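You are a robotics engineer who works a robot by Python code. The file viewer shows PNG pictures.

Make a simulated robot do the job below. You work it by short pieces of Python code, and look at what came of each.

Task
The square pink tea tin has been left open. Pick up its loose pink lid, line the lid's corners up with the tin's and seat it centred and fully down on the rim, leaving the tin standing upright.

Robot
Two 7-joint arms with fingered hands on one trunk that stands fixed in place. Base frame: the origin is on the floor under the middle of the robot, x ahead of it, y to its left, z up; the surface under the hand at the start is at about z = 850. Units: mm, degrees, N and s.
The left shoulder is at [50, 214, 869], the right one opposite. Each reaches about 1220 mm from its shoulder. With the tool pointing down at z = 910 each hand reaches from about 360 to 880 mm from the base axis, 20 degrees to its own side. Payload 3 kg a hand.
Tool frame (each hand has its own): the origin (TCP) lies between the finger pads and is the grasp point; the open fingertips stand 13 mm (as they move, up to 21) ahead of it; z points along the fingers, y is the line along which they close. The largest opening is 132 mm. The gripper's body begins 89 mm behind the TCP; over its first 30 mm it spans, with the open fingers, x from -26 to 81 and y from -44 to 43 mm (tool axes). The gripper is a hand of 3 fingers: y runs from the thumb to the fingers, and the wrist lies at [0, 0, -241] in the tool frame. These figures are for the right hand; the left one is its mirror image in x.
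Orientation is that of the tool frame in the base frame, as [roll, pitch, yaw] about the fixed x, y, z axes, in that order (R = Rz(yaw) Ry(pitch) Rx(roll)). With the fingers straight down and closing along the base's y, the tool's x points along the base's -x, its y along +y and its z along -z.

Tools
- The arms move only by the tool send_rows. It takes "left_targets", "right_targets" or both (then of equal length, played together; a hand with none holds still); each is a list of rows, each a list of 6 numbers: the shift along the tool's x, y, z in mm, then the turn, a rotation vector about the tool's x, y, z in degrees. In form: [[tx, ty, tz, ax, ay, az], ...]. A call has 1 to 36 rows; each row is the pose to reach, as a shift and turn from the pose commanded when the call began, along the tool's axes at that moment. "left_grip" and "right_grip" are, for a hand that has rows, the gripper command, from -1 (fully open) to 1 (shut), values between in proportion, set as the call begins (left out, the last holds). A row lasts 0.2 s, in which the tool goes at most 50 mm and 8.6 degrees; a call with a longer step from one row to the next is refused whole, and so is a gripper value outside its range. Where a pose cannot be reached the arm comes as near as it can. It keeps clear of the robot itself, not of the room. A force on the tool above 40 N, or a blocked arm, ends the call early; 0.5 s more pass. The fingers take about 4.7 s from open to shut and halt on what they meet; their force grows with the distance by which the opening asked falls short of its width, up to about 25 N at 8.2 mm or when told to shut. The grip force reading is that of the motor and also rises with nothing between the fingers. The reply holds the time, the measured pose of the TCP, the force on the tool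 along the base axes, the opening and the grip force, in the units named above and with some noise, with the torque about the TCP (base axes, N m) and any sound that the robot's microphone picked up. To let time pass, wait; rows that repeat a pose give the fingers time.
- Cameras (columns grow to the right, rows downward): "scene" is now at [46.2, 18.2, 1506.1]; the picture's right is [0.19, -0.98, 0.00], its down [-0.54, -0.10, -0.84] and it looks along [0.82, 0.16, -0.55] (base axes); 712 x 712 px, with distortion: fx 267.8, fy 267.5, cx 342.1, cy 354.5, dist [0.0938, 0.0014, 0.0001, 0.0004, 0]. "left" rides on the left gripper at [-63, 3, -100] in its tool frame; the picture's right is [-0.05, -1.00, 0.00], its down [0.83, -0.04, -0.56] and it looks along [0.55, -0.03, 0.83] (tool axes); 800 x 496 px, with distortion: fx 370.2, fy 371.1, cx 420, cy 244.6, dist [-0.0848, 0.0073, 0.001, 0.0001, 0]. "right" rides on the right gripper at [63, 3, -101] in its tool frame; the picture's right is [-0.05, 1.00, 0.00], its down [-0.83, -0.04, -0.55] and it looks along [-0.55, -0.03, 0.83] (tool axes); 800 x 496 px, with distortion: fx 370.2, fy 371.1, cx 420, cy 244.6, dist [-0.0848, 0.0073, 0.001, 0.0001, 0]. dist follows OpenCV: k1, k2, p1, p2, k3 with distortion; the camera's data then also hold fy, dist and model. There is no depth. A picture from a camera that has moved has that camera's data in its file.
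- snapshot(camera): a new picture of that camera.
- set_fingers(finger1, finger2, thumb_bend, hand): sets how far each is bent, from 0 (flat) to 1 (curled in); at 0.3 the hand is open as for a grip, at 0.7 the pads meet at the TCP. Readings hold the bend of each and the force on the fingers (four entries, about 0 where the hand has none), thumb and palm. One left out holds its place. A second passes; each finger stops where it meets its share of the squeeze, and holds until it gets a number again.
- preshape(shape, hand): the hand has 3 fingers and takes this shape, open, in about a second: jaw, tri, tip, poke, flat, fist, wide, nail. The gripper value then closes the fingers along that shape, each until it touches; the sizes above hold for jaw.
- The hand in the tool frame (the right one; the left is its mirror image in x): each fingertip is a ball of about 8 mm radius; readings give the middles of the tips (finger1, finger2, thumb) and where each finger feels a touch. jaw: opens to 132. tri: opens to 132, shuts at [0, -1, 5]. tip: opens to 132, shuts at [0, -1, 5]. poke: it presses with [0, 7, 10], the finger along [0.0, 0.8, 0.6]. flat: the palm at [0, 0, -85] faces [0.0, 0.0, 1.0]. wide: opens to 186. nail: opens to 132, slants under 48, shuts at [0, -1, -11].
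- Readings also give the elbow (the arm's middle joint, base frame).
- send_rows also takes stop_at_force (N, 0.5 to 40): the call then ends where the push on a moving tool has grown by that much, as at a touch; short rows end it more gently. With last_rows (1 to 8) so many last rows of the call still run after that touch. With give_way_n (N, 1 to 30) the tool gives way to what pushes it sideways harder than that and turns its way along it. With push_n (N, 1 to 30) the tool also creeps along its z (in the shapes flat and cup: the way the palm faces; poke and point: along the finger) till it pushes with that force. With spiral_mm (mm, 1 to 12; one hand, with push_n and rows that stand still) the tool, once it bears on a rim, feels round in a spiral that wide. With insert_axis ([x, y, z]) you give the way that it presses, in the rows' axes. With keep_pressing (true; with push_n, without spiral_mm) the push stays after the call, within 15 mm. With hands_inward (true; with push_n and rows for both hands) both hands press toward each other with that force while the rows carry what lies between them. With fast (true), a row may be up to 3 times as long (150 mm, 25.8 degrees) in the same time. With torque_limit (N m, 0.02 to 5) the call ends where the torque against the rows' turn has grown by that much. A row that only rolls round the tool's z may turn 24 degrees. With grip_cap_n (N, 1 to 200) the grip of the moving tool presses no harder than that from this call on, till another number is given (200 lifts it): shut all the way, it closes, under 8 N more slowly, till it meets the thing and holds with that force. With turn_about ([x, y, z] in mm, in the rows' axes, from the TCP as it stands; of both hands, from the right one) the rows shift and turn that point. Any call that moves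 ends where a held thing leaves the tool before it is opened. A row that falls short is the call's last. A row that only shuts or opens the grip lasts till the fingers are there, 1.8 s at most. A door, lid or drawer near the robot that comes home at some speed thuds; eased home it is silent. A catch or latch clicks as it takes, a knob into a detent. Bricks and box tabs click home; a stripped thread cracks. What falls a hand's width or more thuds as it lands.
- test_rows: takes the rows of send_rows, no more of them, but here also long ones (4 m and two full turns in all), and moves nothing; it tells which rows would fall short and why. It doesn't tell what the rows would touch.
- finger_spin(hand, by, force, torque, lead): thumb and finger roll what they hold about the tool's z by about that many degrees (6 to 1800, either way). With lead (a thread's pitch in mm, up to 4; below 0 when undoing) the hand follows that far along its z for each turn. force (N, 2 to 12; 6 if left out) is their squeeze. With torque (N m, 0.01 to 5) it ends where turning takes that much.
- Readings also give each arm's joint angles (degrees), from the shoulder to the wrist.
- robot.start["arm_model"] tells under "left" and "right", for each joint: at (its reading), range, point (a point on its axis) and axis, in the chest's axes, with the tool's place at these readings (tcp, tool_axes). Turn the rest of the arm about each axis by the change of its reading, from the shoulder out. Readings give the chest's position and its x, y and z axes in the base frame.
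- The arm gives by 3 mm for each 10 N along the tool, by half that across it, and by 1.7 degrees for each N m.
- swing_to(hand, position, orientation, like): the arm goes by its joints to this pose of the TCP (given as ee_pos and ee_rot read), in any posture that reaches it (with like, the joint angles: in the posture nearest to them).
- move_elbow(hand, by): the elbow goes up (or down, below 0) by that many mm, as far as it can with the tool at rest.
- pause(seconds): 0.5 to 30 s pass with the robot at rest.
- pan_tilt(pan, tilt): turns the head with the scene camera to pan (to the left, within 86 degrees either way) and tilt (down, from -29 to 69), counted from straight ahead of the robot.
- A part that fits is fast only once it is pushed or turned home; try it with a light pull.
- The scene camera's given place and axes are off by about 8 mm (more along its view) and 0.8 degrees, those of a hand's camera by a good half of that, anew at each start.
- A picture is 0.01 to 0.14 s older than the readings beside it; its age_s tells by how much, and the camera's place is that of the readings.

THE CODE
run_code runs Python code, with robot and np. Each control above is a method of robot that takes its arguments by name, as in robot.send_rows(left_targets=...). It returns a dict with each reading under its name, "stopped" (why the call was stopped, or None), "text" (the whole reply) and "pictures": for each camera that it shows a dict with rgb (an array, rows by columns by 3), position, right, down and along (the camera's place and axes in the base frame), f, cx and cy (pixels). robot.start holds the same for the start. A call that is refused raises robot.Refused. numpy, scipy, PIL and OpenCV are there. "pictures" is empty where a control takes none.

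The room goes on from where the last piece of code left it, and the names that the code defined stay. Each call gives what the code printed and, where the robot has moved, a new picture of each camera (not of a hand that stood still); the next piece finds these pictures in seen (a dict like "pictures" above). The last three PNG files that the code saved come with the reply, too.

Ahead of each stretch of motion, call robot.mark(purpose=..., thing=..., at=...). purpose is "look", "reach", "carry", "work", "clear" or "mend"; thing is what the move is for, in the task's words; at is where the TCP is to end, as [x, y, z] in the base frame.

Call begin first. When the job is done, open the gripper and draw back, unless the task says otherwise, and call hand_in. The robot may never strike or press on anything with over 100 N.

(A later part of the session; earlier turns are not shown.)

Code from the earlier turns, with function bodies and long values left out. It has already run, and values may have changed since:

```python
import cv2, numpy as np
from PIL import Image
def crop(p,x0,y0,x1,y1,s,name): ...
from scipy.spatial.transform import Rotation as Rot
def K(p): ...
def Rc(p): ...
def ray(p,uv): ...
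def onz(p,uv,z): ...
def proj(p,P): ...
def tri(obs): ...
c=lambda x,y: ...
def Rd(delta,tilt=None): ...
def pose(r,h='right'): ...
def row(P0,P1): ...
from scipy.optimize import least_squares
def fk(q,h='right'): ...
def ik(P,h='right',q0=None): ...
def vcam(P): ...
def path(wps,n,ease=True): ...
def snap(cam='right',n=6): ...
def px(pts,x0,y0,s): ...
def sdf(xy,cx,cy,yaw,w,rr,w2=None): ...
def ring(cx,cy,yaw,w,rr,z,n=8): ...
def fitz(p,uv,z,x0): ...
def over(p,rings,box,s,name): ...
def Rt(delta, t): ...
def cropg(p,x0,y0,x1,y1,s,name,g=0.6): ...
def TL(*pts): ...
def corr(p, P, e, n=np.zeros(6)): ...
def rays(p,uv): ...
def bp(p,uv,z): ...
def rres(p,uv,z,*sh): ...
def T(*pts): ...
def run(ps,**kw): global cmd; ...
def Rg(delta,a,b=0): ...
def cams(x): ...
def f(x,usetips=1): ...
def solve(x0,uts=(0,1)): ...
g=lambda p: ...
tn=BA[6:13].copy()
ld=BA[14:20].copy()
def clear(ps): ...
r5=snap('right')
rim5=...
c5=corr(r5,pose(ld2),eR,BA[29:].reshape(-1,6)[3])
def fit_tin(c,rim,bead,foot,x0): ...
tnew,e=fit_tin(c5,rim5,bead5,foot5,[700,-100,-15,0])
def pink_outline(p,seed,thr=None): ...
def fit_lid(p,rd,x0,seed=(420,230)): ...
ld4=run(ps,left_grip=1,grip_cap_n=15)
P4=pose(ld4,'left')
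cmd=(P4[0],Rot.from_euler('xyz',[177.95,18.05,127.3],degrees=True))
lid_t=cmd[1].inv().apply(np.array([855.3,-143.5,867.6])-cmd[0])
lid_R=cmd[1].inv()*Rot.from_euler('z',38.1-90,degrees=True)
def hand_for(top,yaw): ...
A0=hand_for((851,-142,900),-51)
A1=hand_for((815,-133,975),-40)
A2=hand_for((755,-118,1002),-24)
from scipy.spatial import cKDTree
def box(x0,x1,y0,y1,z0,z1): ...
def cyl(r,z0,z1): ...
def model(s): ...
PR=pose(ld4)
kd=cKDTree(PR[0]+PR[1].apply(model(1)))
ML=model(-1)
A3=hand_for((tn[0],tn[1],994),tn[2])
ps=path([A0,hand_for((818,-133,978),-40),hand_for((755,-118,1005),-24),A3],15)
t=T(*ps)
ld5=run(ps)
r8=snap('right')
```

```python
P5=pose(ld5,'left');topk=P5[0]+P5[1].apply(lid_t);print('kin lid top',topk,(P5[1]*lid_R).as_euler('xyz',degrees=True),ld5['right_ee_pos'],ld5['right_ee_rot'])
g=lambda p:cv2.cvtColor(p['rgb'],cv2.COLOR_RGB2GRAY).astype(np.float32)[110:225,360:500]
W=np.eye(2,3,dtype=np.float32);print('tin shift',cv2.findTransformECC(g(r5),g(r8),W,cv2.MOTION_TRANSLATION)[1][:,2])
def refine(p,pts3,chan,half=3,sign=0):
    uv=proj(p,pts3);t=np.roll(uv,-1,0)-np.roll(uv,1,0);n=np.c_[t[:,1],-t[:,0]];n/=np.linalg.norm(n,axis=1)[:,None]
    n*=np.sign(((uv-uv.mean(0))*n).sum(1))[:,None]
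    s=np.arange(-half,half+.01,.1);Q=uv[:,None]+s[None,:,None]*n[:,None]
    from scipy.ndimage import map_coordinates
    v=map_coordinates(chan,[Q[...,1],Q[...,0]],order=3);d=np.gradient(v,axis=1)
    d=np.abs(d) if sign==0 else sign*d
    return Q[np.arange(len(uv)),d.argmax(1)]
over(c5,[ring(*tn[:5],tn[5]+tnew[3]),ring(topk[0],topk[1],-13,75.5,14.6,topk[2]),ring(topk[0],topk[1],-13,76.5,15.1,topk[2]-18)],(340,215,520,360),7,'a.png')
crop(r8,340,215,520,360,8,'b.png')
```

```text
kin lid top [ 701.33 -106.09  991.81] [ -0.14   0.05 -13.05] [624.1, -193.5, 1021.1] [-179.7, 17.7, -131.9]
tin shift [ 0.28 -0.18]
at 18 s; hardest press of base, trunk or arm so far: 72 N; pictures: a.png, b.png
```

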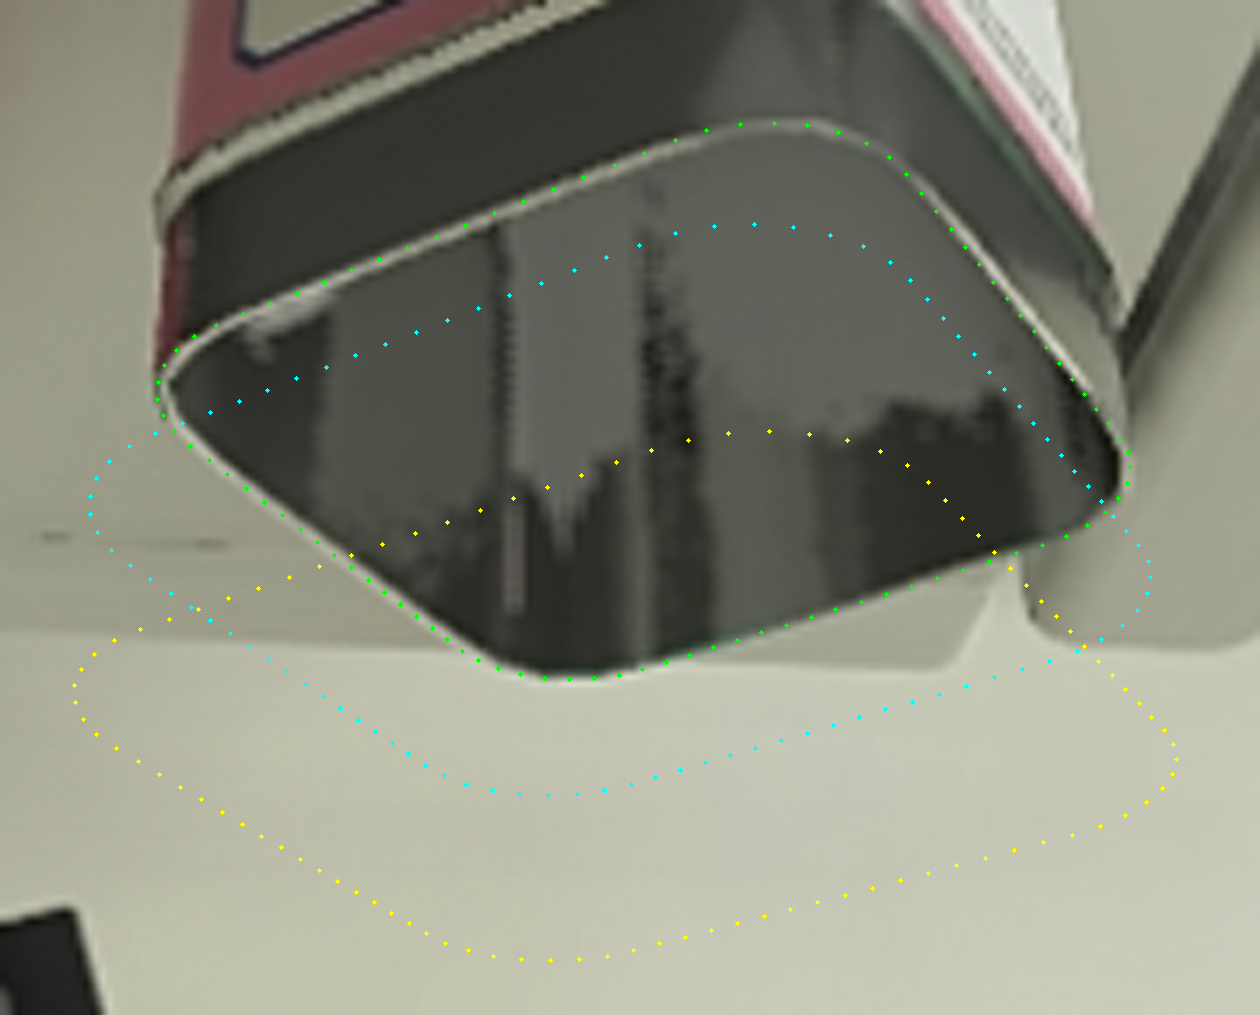

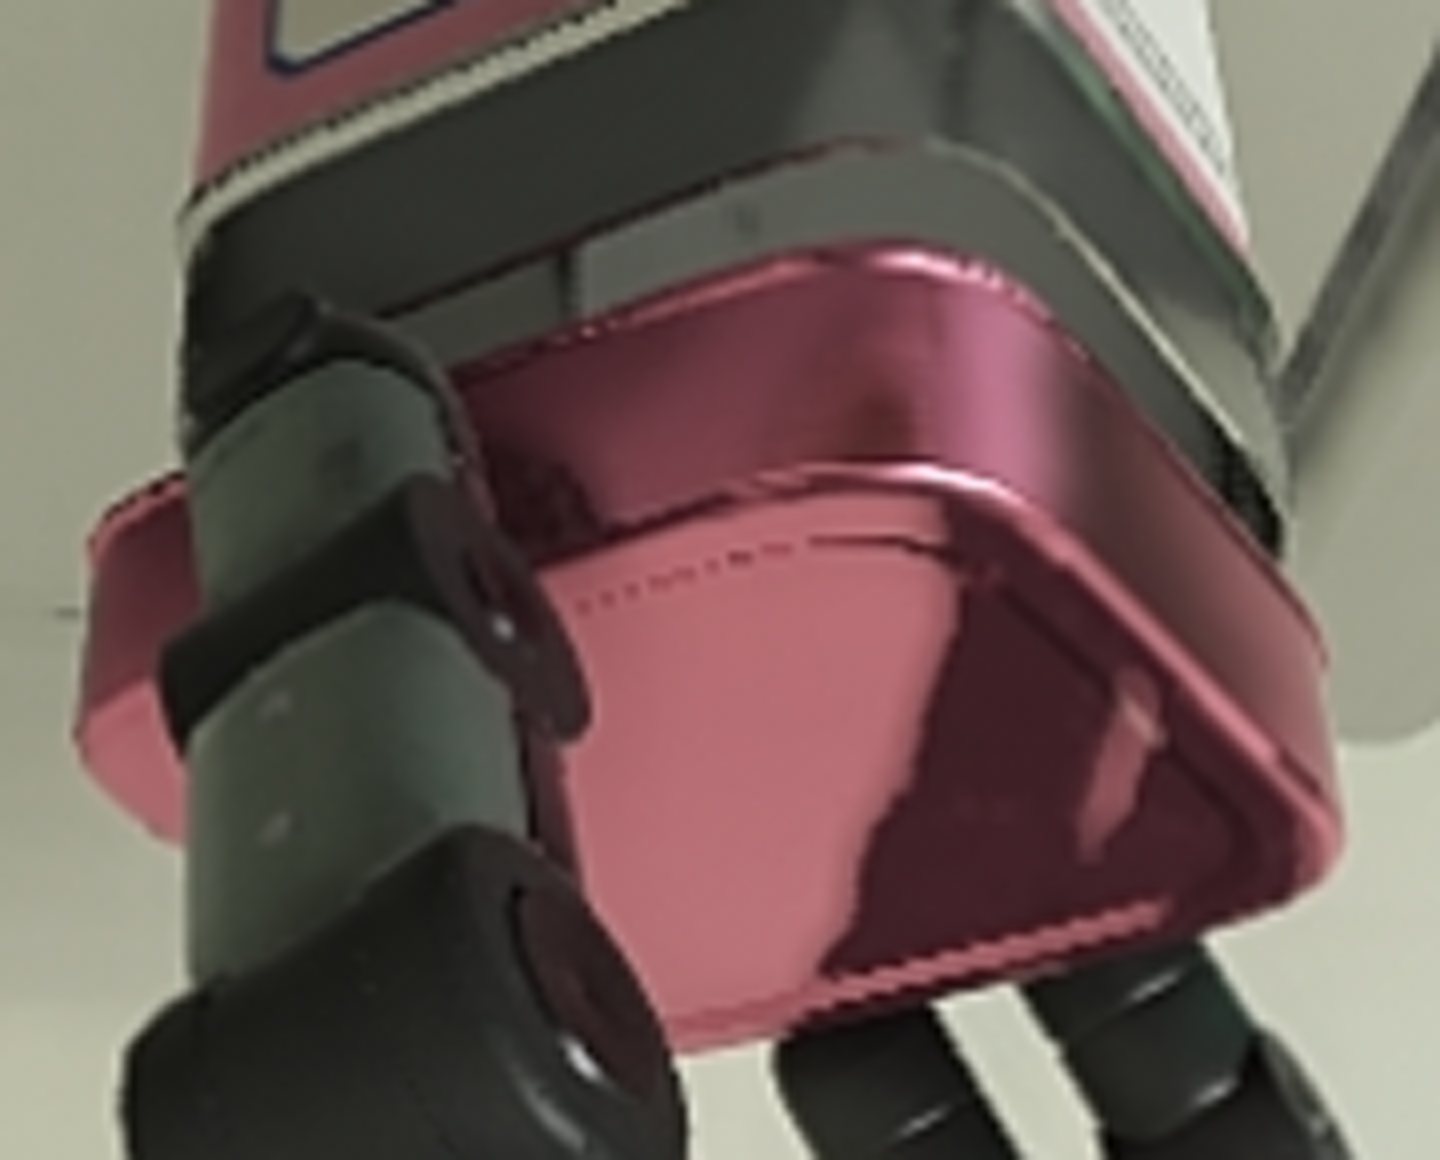

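```python
lt8=px([(580,552),(700,503),(800,470),(880,465),(960,473),(1030,507),(1100,578),(1180,665),(1260,752),(1330,815),(1343,852),(1310,892),(1230,926),(1100,966),(980,998),(760,1043),(690,1055),(170,843),(115,803),(78,745),(100,708),(145,680)],340,215,8)-[.28,-.18]
lb8=px([(110,510),(170,475),(470,370),(580,322),(690,277),(790,245),(870,237),(950,248),(1020,278),(1090,350),(1160,430),(1230,515),(1295,595),(1327,655),(87,545)],340,215,8)-[.28,-.18]
def fit_side(lt,lb,x0,zfix=None):
    def g(x):
        z=x[3] if zfix is None else zfix
        return np.r_[rres(c5,lt,z,*x[:3],ld[3],ld[4]),rres(c5,lb,z-x[4],*x[:3],ld[3]+x[5],ld[4]+.5),(x[4]-18)/1,(x[5]-1)/.5,1e-3*(x[3]-x0[3])]
    s=least_squares(g,x0);return s.x,np.sqrt(np.diag(np.linalg.pinv(s.jac.T@s.jac)))*.6,np.std(s.fun)
for zf in(None,990,991,992):print(fit_side(lt8,lb8,[701,-106,-13,991,18,1],zf))
for zf in(None,960.5,961.5,962.5):
    s=least_squares(lambda x:rres(c5,rim5,zf or x[3],*x[:3],tn[3],tn[4]),[700,-104,-13,961]);print('rim',zf,s.x,np.std(s.fun))
```

```text
(array([ 701.14, -106.84,  -14.05,  990.11,   16.98,    1.76]), array([0.32, 0.37, 0.31, 0.3 , 0.21, 0.23]), np.float64(0.7980295200575845))
(array([ 701.24, -106.72,  -14.04,  991.  ,   16.99,    1.78]), array([  0.12,   0.14,   0.31, 600.  ,   0.21,   0.21]), np.float64(0.7998314531362586))
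(array([ 700.25, -107.89,  -14.19,  991.  ,   16.88,    1.53]), array([  0.12,   0.14,   0.3 , 600.  ,   0.21,   0.22]), np.float64(0.8148757843212435))
(array([ 699.27, -109.06,  -14.38,  991.  ,   16.77,    1.28]), array([  0.12,   0.14,   0.3 , 600.  ,   0.21,   0.22]), np.float64(0.8993189431031929))
rim None [ 701.35 -102.43  -13.55  960.08] 0.42693396795846
rim 960.5 [ 700.99 -102.83  -13.59  961.  ] 0.43288154993417516
rim 961.5 [ 700.12 -103.8   -13.67  961.  ] 0.4717710593790846
rim 962.5 [ 699.26 -104.76  -13.77  961.  ] 0.5403904200037465
at 18 s; hardest press of base, trunk or arm so far: 72 N; pictures: none, as the robot has not moved
```

```python
cmd=(P5[0],cmd[1])
Rn=Rot.from_euler('z',.2,degrees=True)*cmd[1]
ps=[(cmd[0]+np.array(d),Rn) for d in[(-.15,1.8,-2.5),(-.3,3.2,-5.5),(-.3,3.6,-7.5),(-.3,3.6,-8.5)]]
robot.mark(purpose='carry',thing='pink lid',at=list(map(float,ps[-1][0])))
ld6=run(ps);print(cmd[0])
r9=snap('right');crop(r9,340,215,520,360,8,'b.png')
W=np.eye(2,3,dtype=np.float32);sh9=cv2.findTransformECC(g(r5),g(r9),W,cv2.MOTION_TRANSLATION)[1][:,2];print(sh9)
```

```text
stopped: None
t: 19.4
left_ee_pos: [700.6, -101.4, 984.5]
left_ee_rot: [178.1, 17.9, 166.2]
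left_force: [0.6, -0.4, 0.3]
left_moment: [0.03, -0.02, -0.01]
left_width: 73.9
left_grasp_force: 14.8
left_shape: jaw
left_bend: [0.49, 0.49, 0.47]
left_finger forces: [6.9, 7.8, 0.0, 0.0, 15.4, 0.0]
left_fingertips: [[-11.7, 43.2, 4.5], [12.1, 44.3, 5.6], [-0.4, -48.3, 3.7]]
left_touch: [[-10.9, 37.7, 7.8], [11.2, 37.1, 5.6], [-1.1, -42.0, 4.1]]
left_joint angles: [-25.5, 13.2, -2.5, 15.6, -3.0, 20.5, 106.7]
left_elbow: [404.5, 16.3, 1343.8]
left joints allow a turn about the tool's z of: [280.0, -70.0]
hardest press of base, trunk or arm so far: 72 N
stops so far: 2
[ 701.4 -100.4  983.5]
pos sd [0. 0. 0.]
[ 0.39 -0.28]
at 19 s; hardest press of base, trunk or arm so far: 72 N; pictures: scene, left, b.png
```

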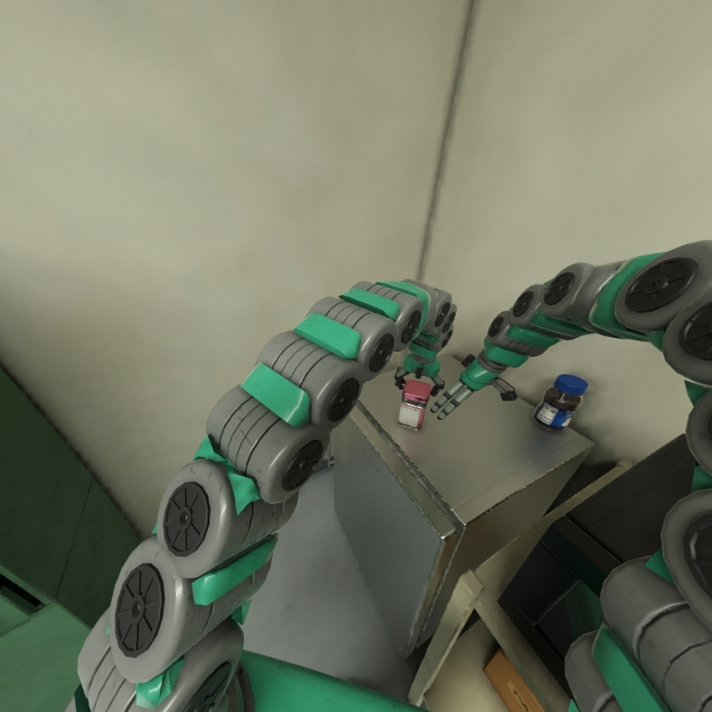

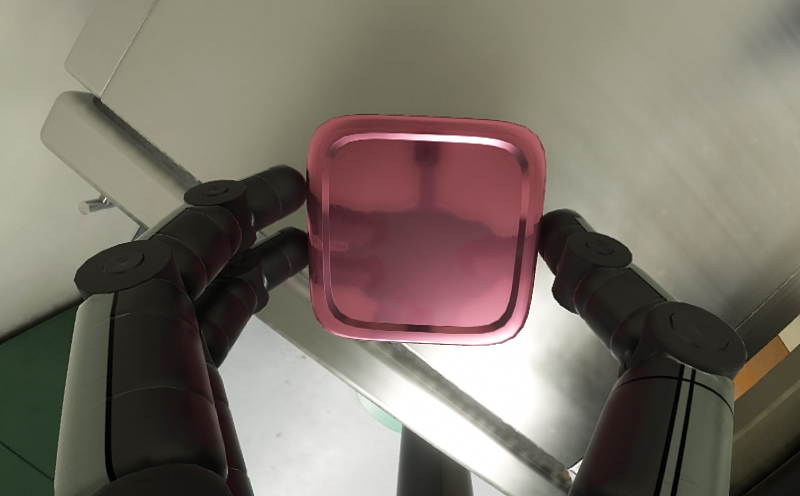

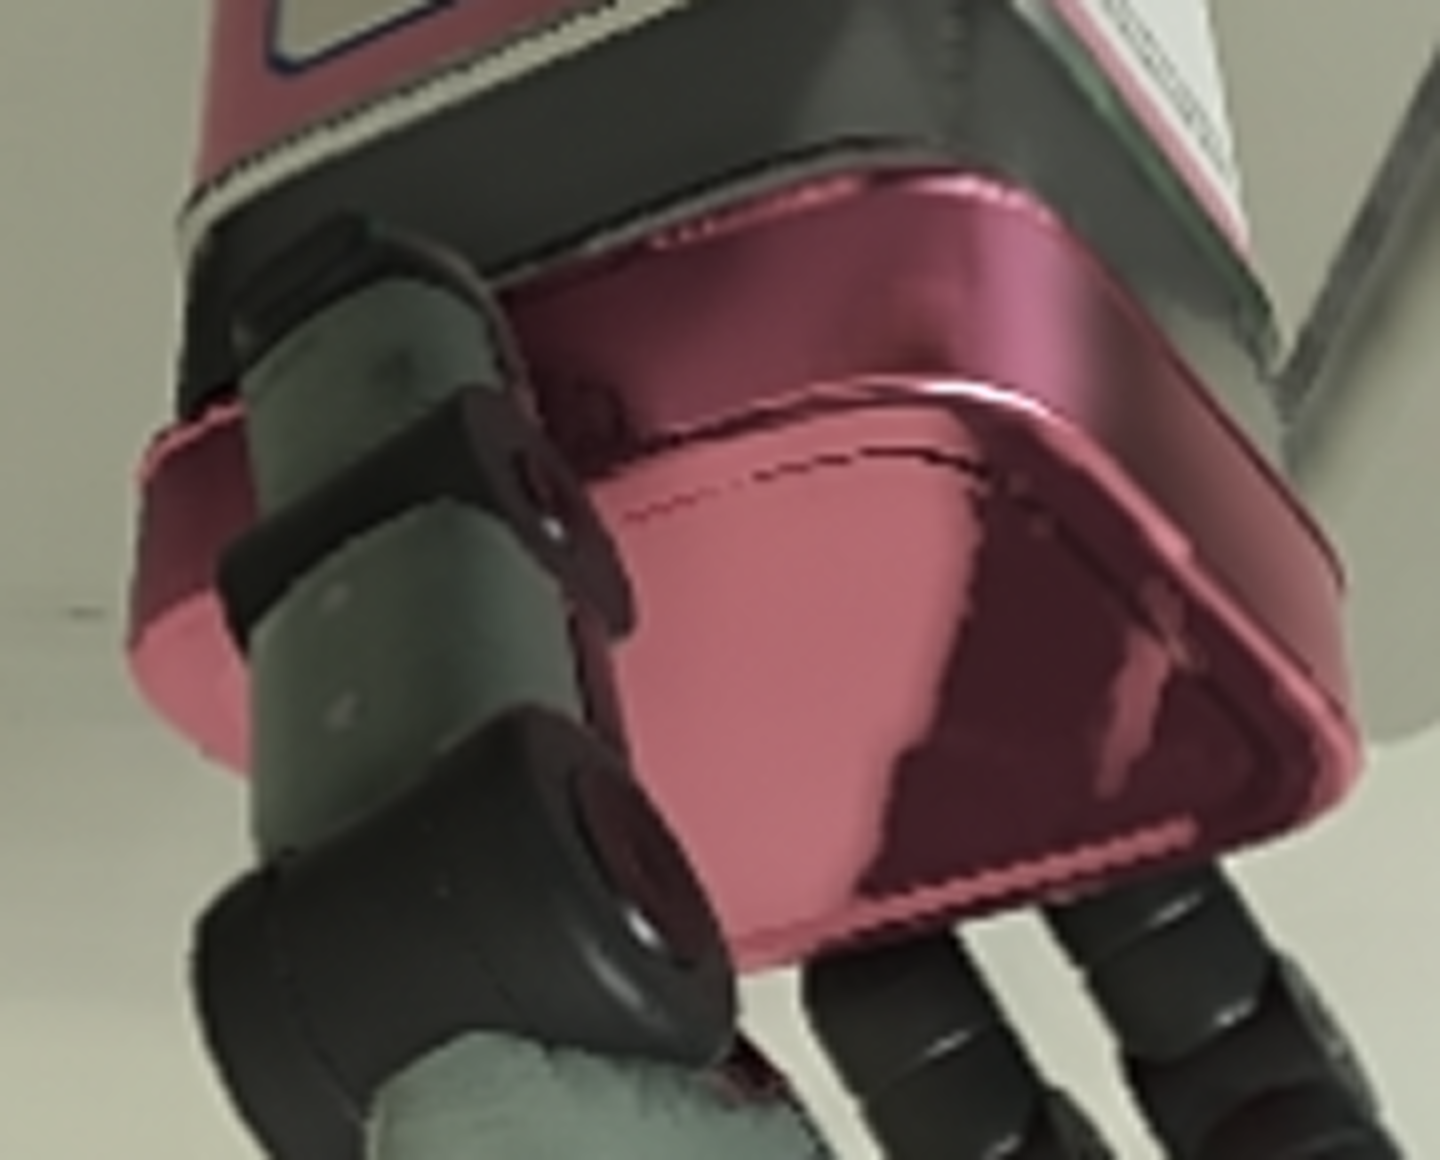

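```python
lt9=px([(620,466),(740,420),(830,389),(910,377),(990,385),(1060,420),(1130,490),(1210,580),(1290,665),(1350,730),(1364,768),(1335,808),(1250,845),(1130,880),(1010,917),(790,964),(745,974),(235,773),(170,725),(128,658),(155,620),(200,591)],340,215,8)-sh9
lb9=px([(165,430),(225,395),(520,287),(620,243),(730,200),(820,172),(900,163),(980,172),(1050,205),(1120,282),(1190,368),(1260,455),(1315,525),(1346,585),(138,465)],340,215,8)-sh9
for zf in(None,982,983,984):print(fit_side(lt9,lb9,[701,-104,-13,983,18,1],zf))
```

```text
(array([ 699.94, -104.11,  -14.06,  982.67,   16.87,    1.63]), array([0.32, 0.39, 0.31, 0.32, 0.22, 0.23]), np.float64(0.803587746845516))
(array([ 700.56, -103.35,  -13.96,  983.  ,   16.94,    1.78]), array([  0.12,   0.14,   0.31, 600.  ,   0.22,   0.22]), np.float64(0.8281157003930022))
(array([ 699.65, -104.47,  -14.12,  983.  ,   16.83,    1.56]), array([  0.12,   0.14,   0.3 , 600.  ,   0.22,   0.22]), np.float64(0.8012097541781915))
(array([ 698.73, -105.6 ,  -14.26,  983.  ,   16.72,    1.33]), array([  0.12,   0.14,   0.3 , 600.  ,   0.22,   0.22]), np.float64(0.8340449112504513))
at 19 s; hardest press of base, trunk or arm so far: 72 N; pictures: none, as the robot has not moved
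```

```python
cmd=(pose(ld6,'left')[0],cmd[1])
Rn=Rot.from_euler('z',.3,degrees=True)*cmd[1]
ps=[(cmd[0]+np.array(d),Rn) for d in[(.7,.7,-1.2)]+[(.9,.9,-z) for z in np.arange(3,24.1,1.5)]]
robot.mark(purpose='work',thing='pink lid',at=list(map(float,ps[-1][0])))
ld7=run(ps,stop_at_force=7)
r10=snap('right');crop(r10,340,190,520,350,7,'b.png')
W=np.eye(2,3,dtype=np.float32);print(cv2.findTransformECC(g(r5)[:90],g(r10)[:90],W,cv2.MOTION_TRANSLATION)[1][:,2])
```

```text
stopped: stopped in row 7 (left hand): the force on the tool changed by as much as was asked; the commanded pose now lies on the row's line, as far along as the tool got
t: 21.4
left_ee_pos: [702.7, -101.2, 979.2]
left_ee_rot: [178.2, 18.5, 166.6]
left_force: [0.5, -0.5, 2.6]
left_moment: [-0.03, 0.01, 0.0]
left_width: 73.9
left_grasp_force: 15.3
left_shape: jaw
left_bend: [0.49, 0.49, 0.47]
left_finger forces: [7.3, 7.9, 0.0, 0.0, 15.6, 0.0]
left_fingertips: [[-11.7, 43.2, 4.5], [12.1, 44.3, 5.6], [-0.4, -48.3, 3.7]]
left_touch: [[-10.8, 38.6, 7.4], [10.7, 38.1, 4.9], [0.2, -43.6, 4.4]]
left_joint angles: [-25.2, 13.1, -2.7, 15.9, -3.0, 19.8, 107.3]
left_elbow: [403.2, 18.0, 1345.4]
left joints allow a turn about the tool's z of: [280.0, -70.0]
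hardest press of base, trunk or arm so far: 72 N
stops so far: 2
stopped in row 7 (left hand): the force on the tool changed by as much as was asked; the commanded pose now lies on the row's line, as far along as the tool got
pos sd [0. 0. 0.]
[ 0.45 -0.06]
at 21 s; hardest press of base, trunk or arm so far: 72 N; pictures: scene, left, b.png
```

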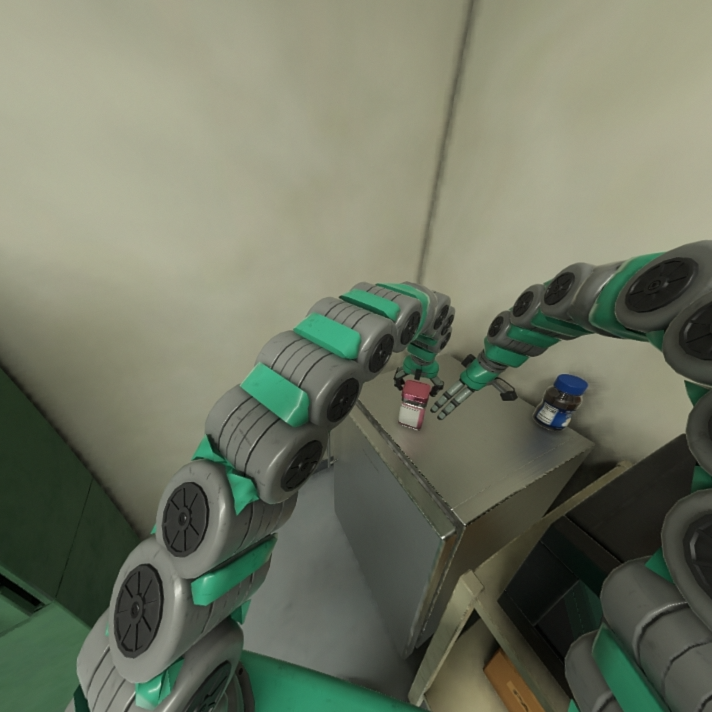

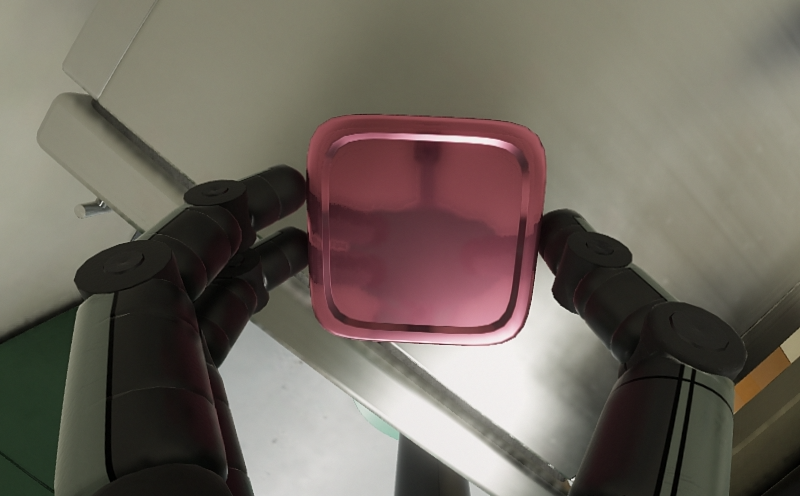

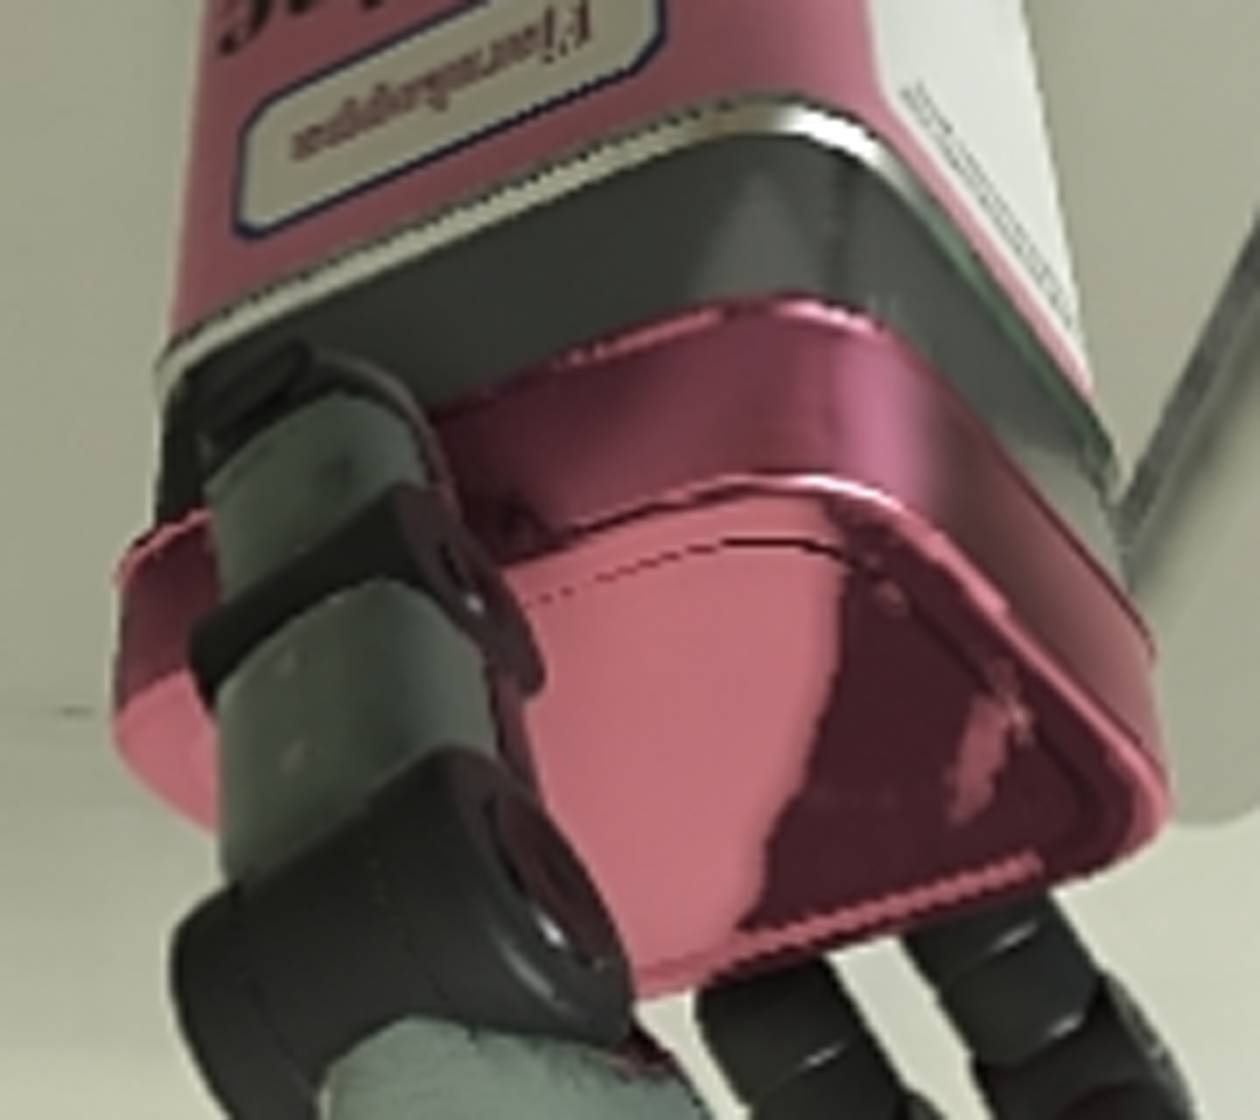

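```python
sh=np.array([.45,-.06])
lt10=px([(530,560),(640,517),(720,487),(790,477),(860,484),(920,517),(985,582),(1050,655),(1110,718),(1155,772),(1170,812),(1145,850),(1070,883),(960,917),(870,944),(700,992),(645,1002),(200,826),(148,785),(111,727),(135,693),(175,668)],340,190,7)-sh
lb10=px([(140,538),(195,508),(450,408),(540,368),(630,328),(710,300),(780,290),(850,298),(905,326),(970,398),(1030,470),(1090,545),(1135,605),(1157,652),(113,572)],340,190,7)-sh
for zf in(None,976.5,977.5,978.5):print(fit_side(lt10,lb10,[701,-104,-13,978,18,1],zf))
crop(r10,345,225,385,305,12,'a.png');crop(r10,480,235,520,315,12,'b.png')
```

```text
(array([ 701.63, -103.03,  -13.72,  978.52,   16.76,    1.81]), array([0.32, 0.39, 0.31, 0.33, 0.23, 0.23]), np.float64(0.8582243714732288))
(array([ 703.45, -100.85,  -13.39,  978.  ,   16.95,    2.26]), array([  0.13,   0.14,   0.32, 600.  ,   0.23,   0.21]), np.float64(0.9931364125482288))
(array([ 702.55, -101.93,  -13.55,  978.  ,   16.86,    2.03]), array([  0.13,   0.14,   0.31, 600.  ,   0.23,   0.22]), np.float64(0.9056775481258832))
(array([ 701.65, -103.01,  -13.72,  978.  ,   16.76,    1.81]), array([  0.12,   0.14,   0.31, 600.  ,   0.22,   0.22]), np.float64(0.8586969478280658))
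at 21 s; hardest press of base, trunk or arm so far: 72 N; pictures: a.png, b.png
```

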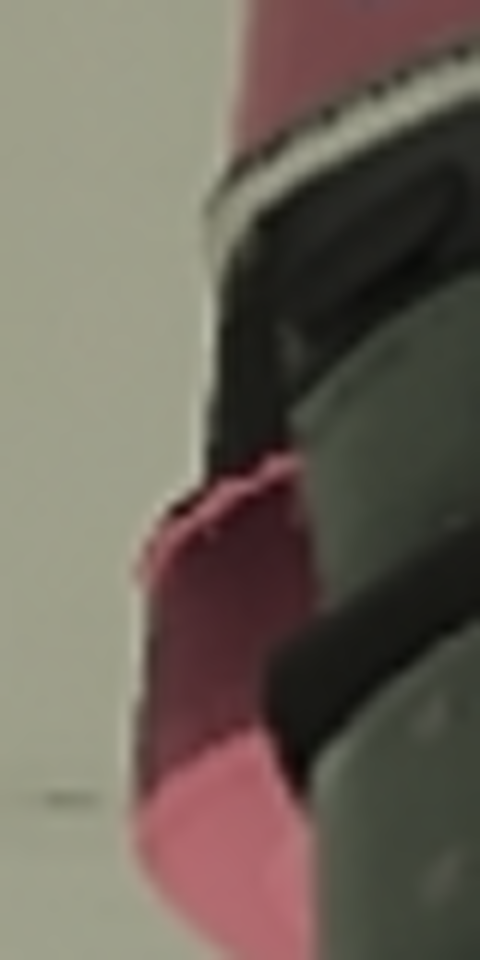

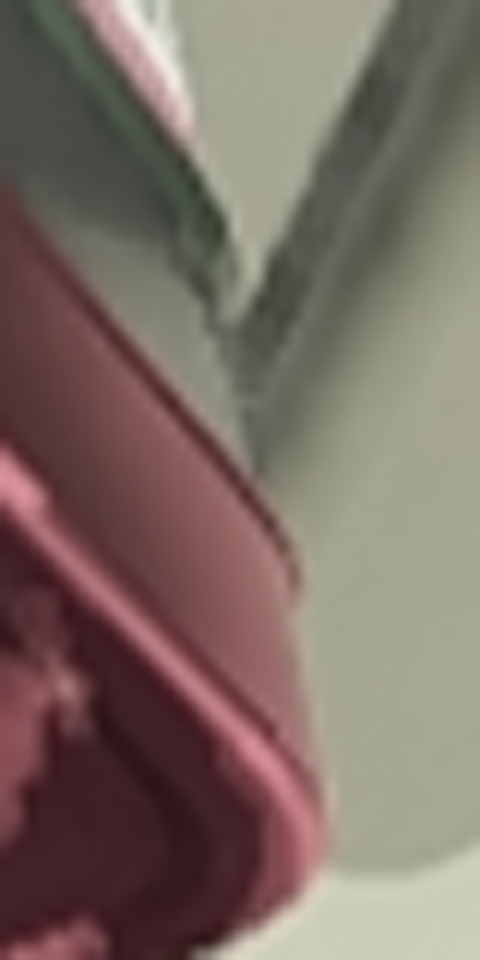

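```python
ax=list(map(float,cmd[1].inv().apply([0,0,-1])))
robot.mark(purpose='work',thing='pink lid',at=[701.7,-101.0,963.0])
ld8=run([cmd]*10,push_n=10,spiral_mm=3,insert_axis=ax)
cmd=pose(ld8,'left')
r11=snap('right');crop(r11,340,190,520,350,7,'b.png')
W=np.eye(2,3,dtype=np.float32);print(cv2.findTransformECC(g(r5)[:90],g(r11)[:90],W,cv2.MOTION_TRANSLATION)[1][:,2])
```

```text
stopped: stopped in row 10 (left hand): it sank and bears again, or is held from two sides; the commanded pose is now the measured one
t: 26.1
left_ee_pos: [700.4, -101.1, 966.6]
left_ee_rot: [177.4, 18.2, 166.1]
left_force: [-0.2, -1.1, 2.1]
left_mean force: [-0.01, 0.15, 4.02]
left_moment: [-0.05, -0.05, -0.01]
left_width: 73.9
left_grasp_force: 15.2
left_shape: jaw
left_bend: [0.49, 0.49, 0.47]
left_finger forces: [7.5, 8.0, 0.0, 0.1, 15.8, 0.0]
left_fingertips: [[-11.7, 43.2, 4.5], [12.7, 42.6, 5.4], [-0.4, -48.3, 3.7]]
left_touch: [[-11.1, 38.6, 5.6], [11.0, 38.5, 4.8], [-0.6, -43.4, 4.7]]
left_joint angles: [-24.9, 13.3, -3.3, 16.3, -2.8, 19.3, 107.6]
left_elbow: [404.3, 9.2, 1335.5]
left joints allow a turn about the tool's z of: [280.0, -70.0]
the left tool went since the first touch: [-1.2, -1.4, -12.4]
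hardest press of base, trunk or arm so far: 72 N
stops so far: 2
stopped in row 10 (left hand): it sank and bears again, or is held from two sides; the commanded pose is now the measured one
pos sd [0. 0. 0.]
[ 0.35 -1.19]
at 26 s; hardest press of base, trunk or arm so far: 72 N; pictures: scene, left, b.png
```

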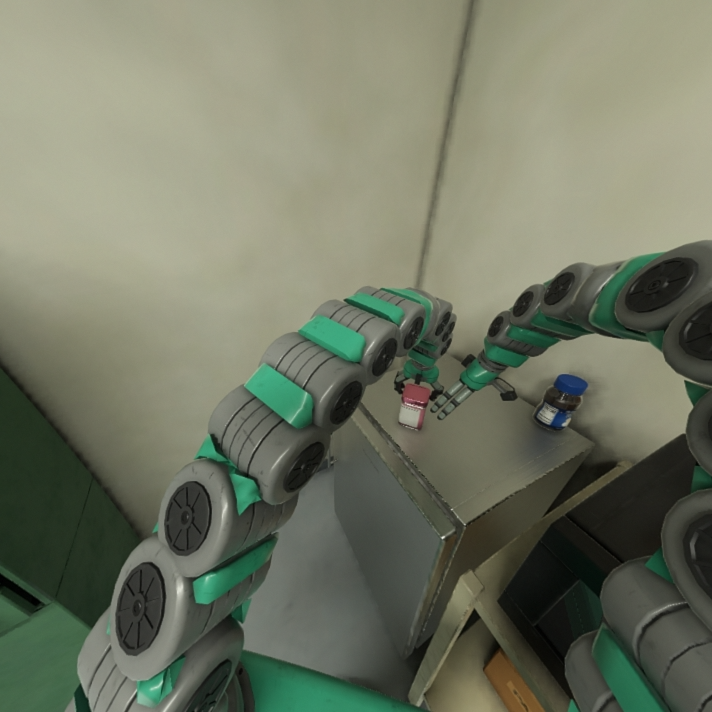

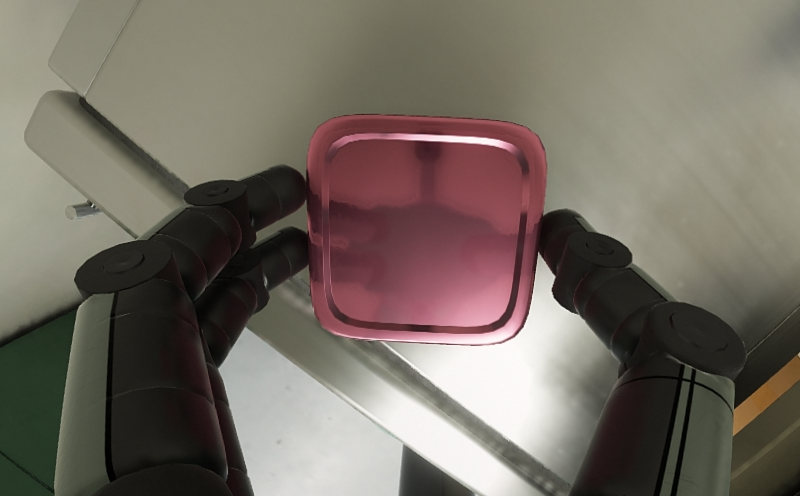

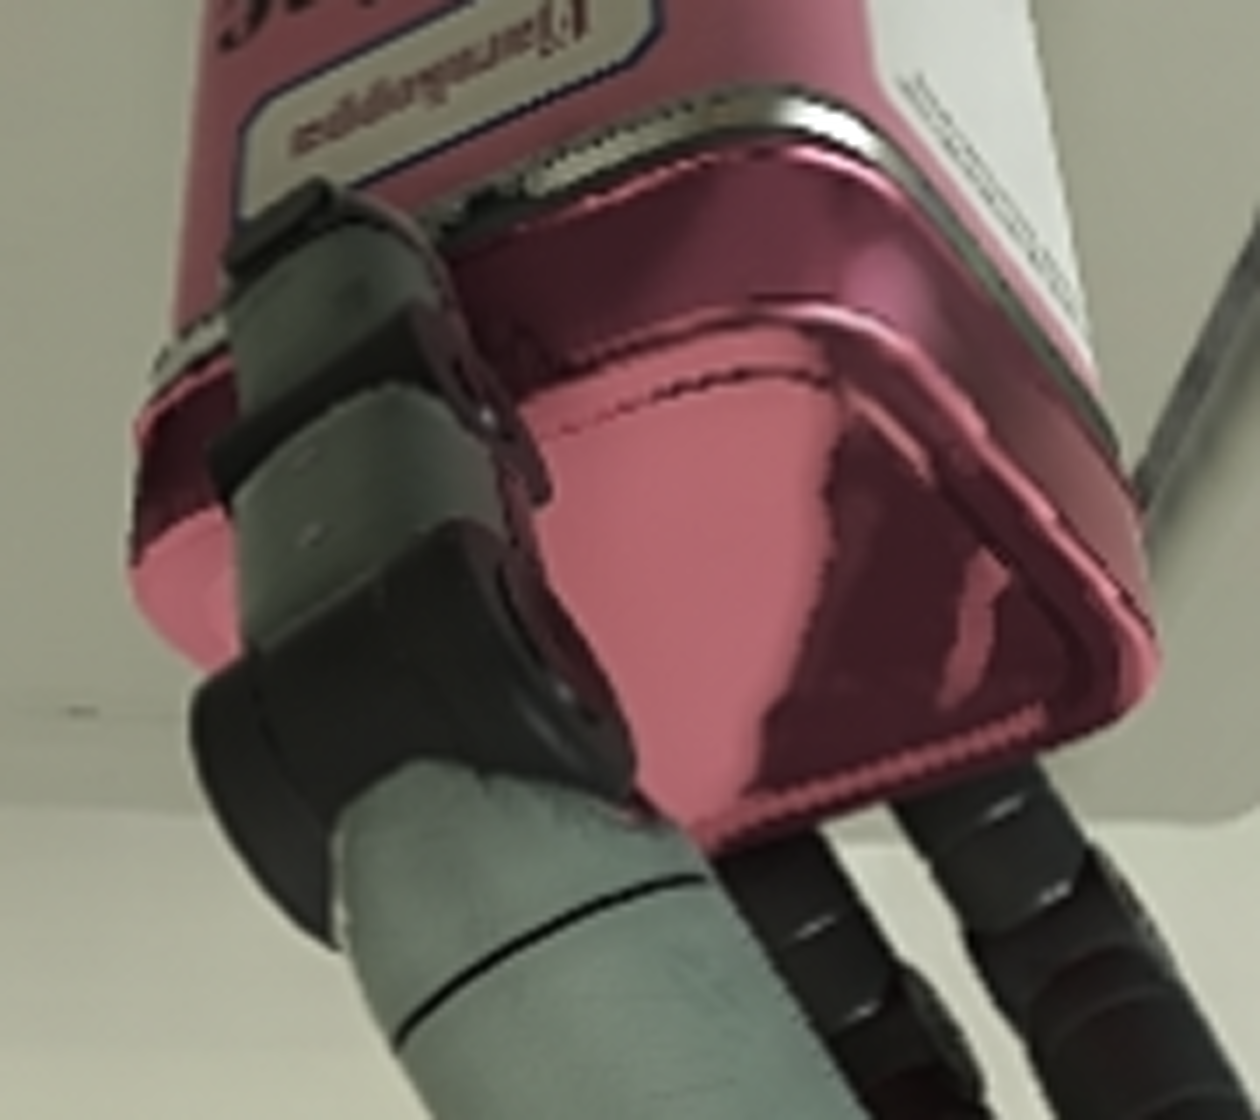

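```python
Rn=Rot.from_euler('xyz',[177.9,17.6,166.1],degrees=True)
ps=[(cmd[0]+np.array([-.08*z,0,-z]),Rn) for z in np.arange(1.5,13.6,1.5)]
robot.mark(purpose='work',thing='pink lid',at=[700.4,-101.1,963.0])
ld9=run(ps,stop_at_force=22,left_grip=1,grip_cap_n=25)
r12=snap('right');crop(r12,340,190,520,350,7,'b.png')
W=np.eye(2,3,dtype=np.float32);print(cv2.findTransformECC(g(r5)[:90],g(r12)[:90],W,cv2.MOTION_TRANSLATION)[1][:,2])
```

```text
stopped: stopped in row 9 (left hand): the force on the tool changed by as much as was asked; the commanded pose now lies on the row's line, as far along as the tool got
t: 28.8
left_ee_pos: [701.1, -101.7, 964.9]
left_ee_rot: [177.5, 18.0, 166.1]
left_force: [-1.5, -0.9, 4.4]
left_moment: [-0.02, -0.04, 0.01]
left_width: 72.6
left_grasp_force: 25.4
left_shape: jaw
left_bend: [0.49, 0.49, 0.48]
left_finger forces: [11.8, 12.8, 0.1, 0.0, 26.0, 0.0]
left_fingertips: [[-11.7, 43.2, 4.5], [12.7, 42.6, 5.4], [-0.5, -49.2, 2.8]]
left_touch: [[-11.2, 38.2, 7.2], [10.5, 37.8, 4.6], [-0.4, -42.8, 4.0]]
left_joint angles: [-24.8, 13.3, -3.2, 16.2, -2.6, 19.4, 107.3]
left_elbow: [403.7, 11.5, 1336.7]
left joints allow a turn about the tool's z of: [280.0, -70.0]
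heard: snap
hardest press of base, trunk or arm so far: 72 N
stops so far: 2
stopped in row 9 (left hand): the force on the tool changed by as much as was asked; the commanded pose now lies on the row's line, as far along as the tool got
pos sd [0. 0. 0.]
[ 1.52 -1.44]
at 29 s; hardest press of base, trunk or arm so far: 72 N; pictures: scene, b.png
```

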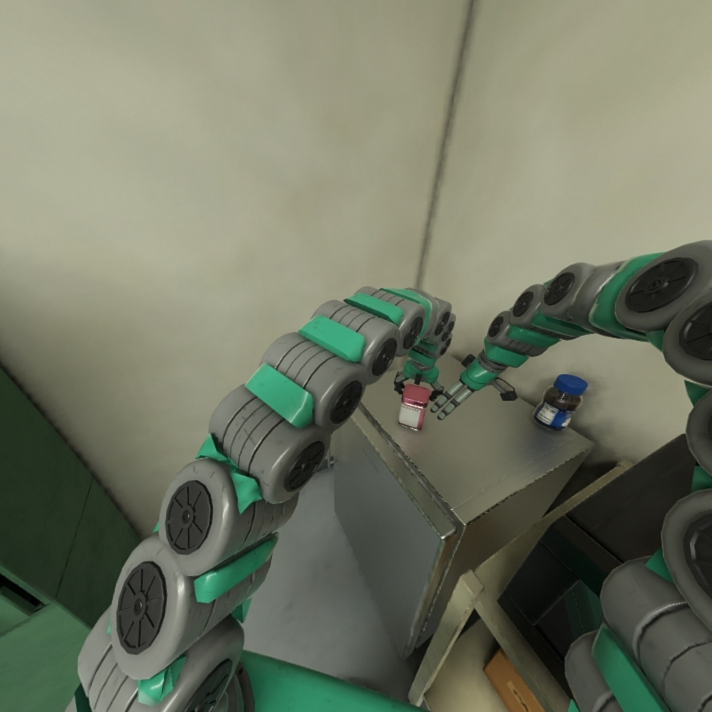

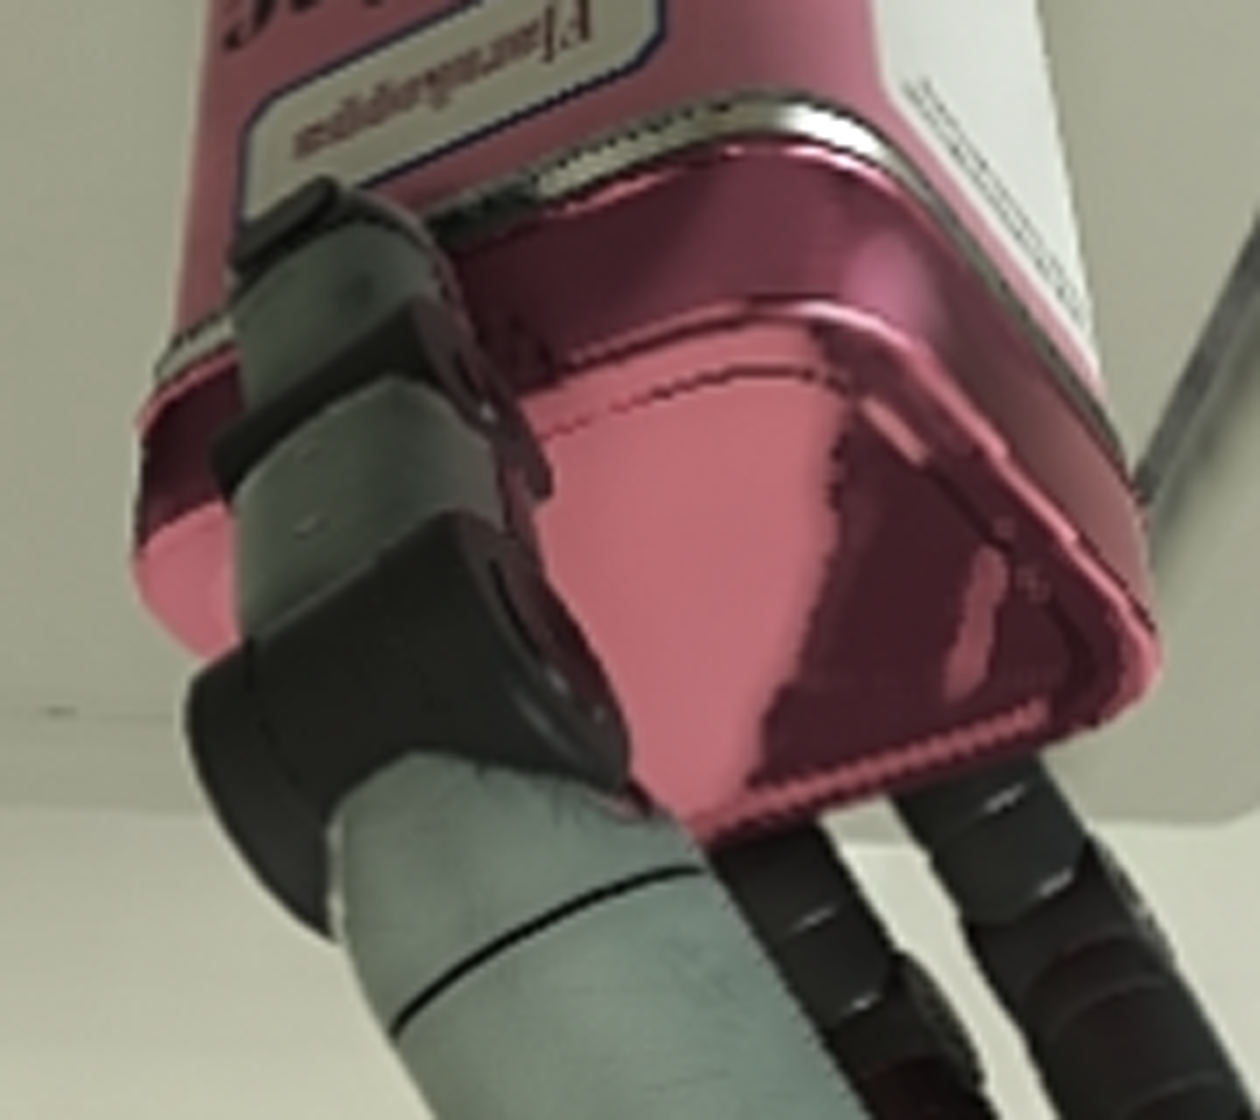

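```python
ps=[(cmd[0]+np.array([0,0,z]),cmd[1]) for z in (2,4,6)]
robot.mark(purpose='work',thing='pink lid',at=list(map(float,ps[-1][0])))
ld10=run(ps)
r13=snap('right')
Image.fromarray(np.hstack([cv2.resize(p['rgb'][100:330,345:520][::-1,::-1],None,fx=4,fy=4,interpolation=cv2.INTER_CUBIC) for p in(r12,r13)])).save('a.png')
```

```text
stopped: None
t: 29.7
left_ee_pos: [700.4, -100.1, 967.9]
left_ee_rot: [177.7, 18.0, 166.2]
left_force: [-0.3, 0.5, -3.3]
left_moment: [0.01, -0.02, 0.01]
left_width: 72.6
left_grasp_force: 24.4
left_shape: jaw
left_bend: [0.49, 0.49, 0.48]
left_finger forces: [10.0, 13.5, 0.0, 0.0, 24.6, 0.0]
left_fingertips: [[-11.7, 43.2, 4.5], [12.7, 42.6, 5.4], [-0.5, -49.2, 2.8]]
left_touch: [[-11.1, 37.9, 6.6], [10.7, 38.3, 4.7], [0.2, -43.4, 3.9]]
left_joint angles: [-24.8, 13.3, -3.2, 16.1, -2.5, 19.6, 107.2]
left_elbow: [404.7, 9.0, 1335.0]
left joints allow a turn about the tool's z of: [280.0, -70.0]
hardest press of base, trunk or arm so far: 72 N
stops so far: 2
pos sd [0. 0. 0.]
at 30 s; hardest press of base, trunk or arm so far: 72 N; pictures: scene, a.png
```

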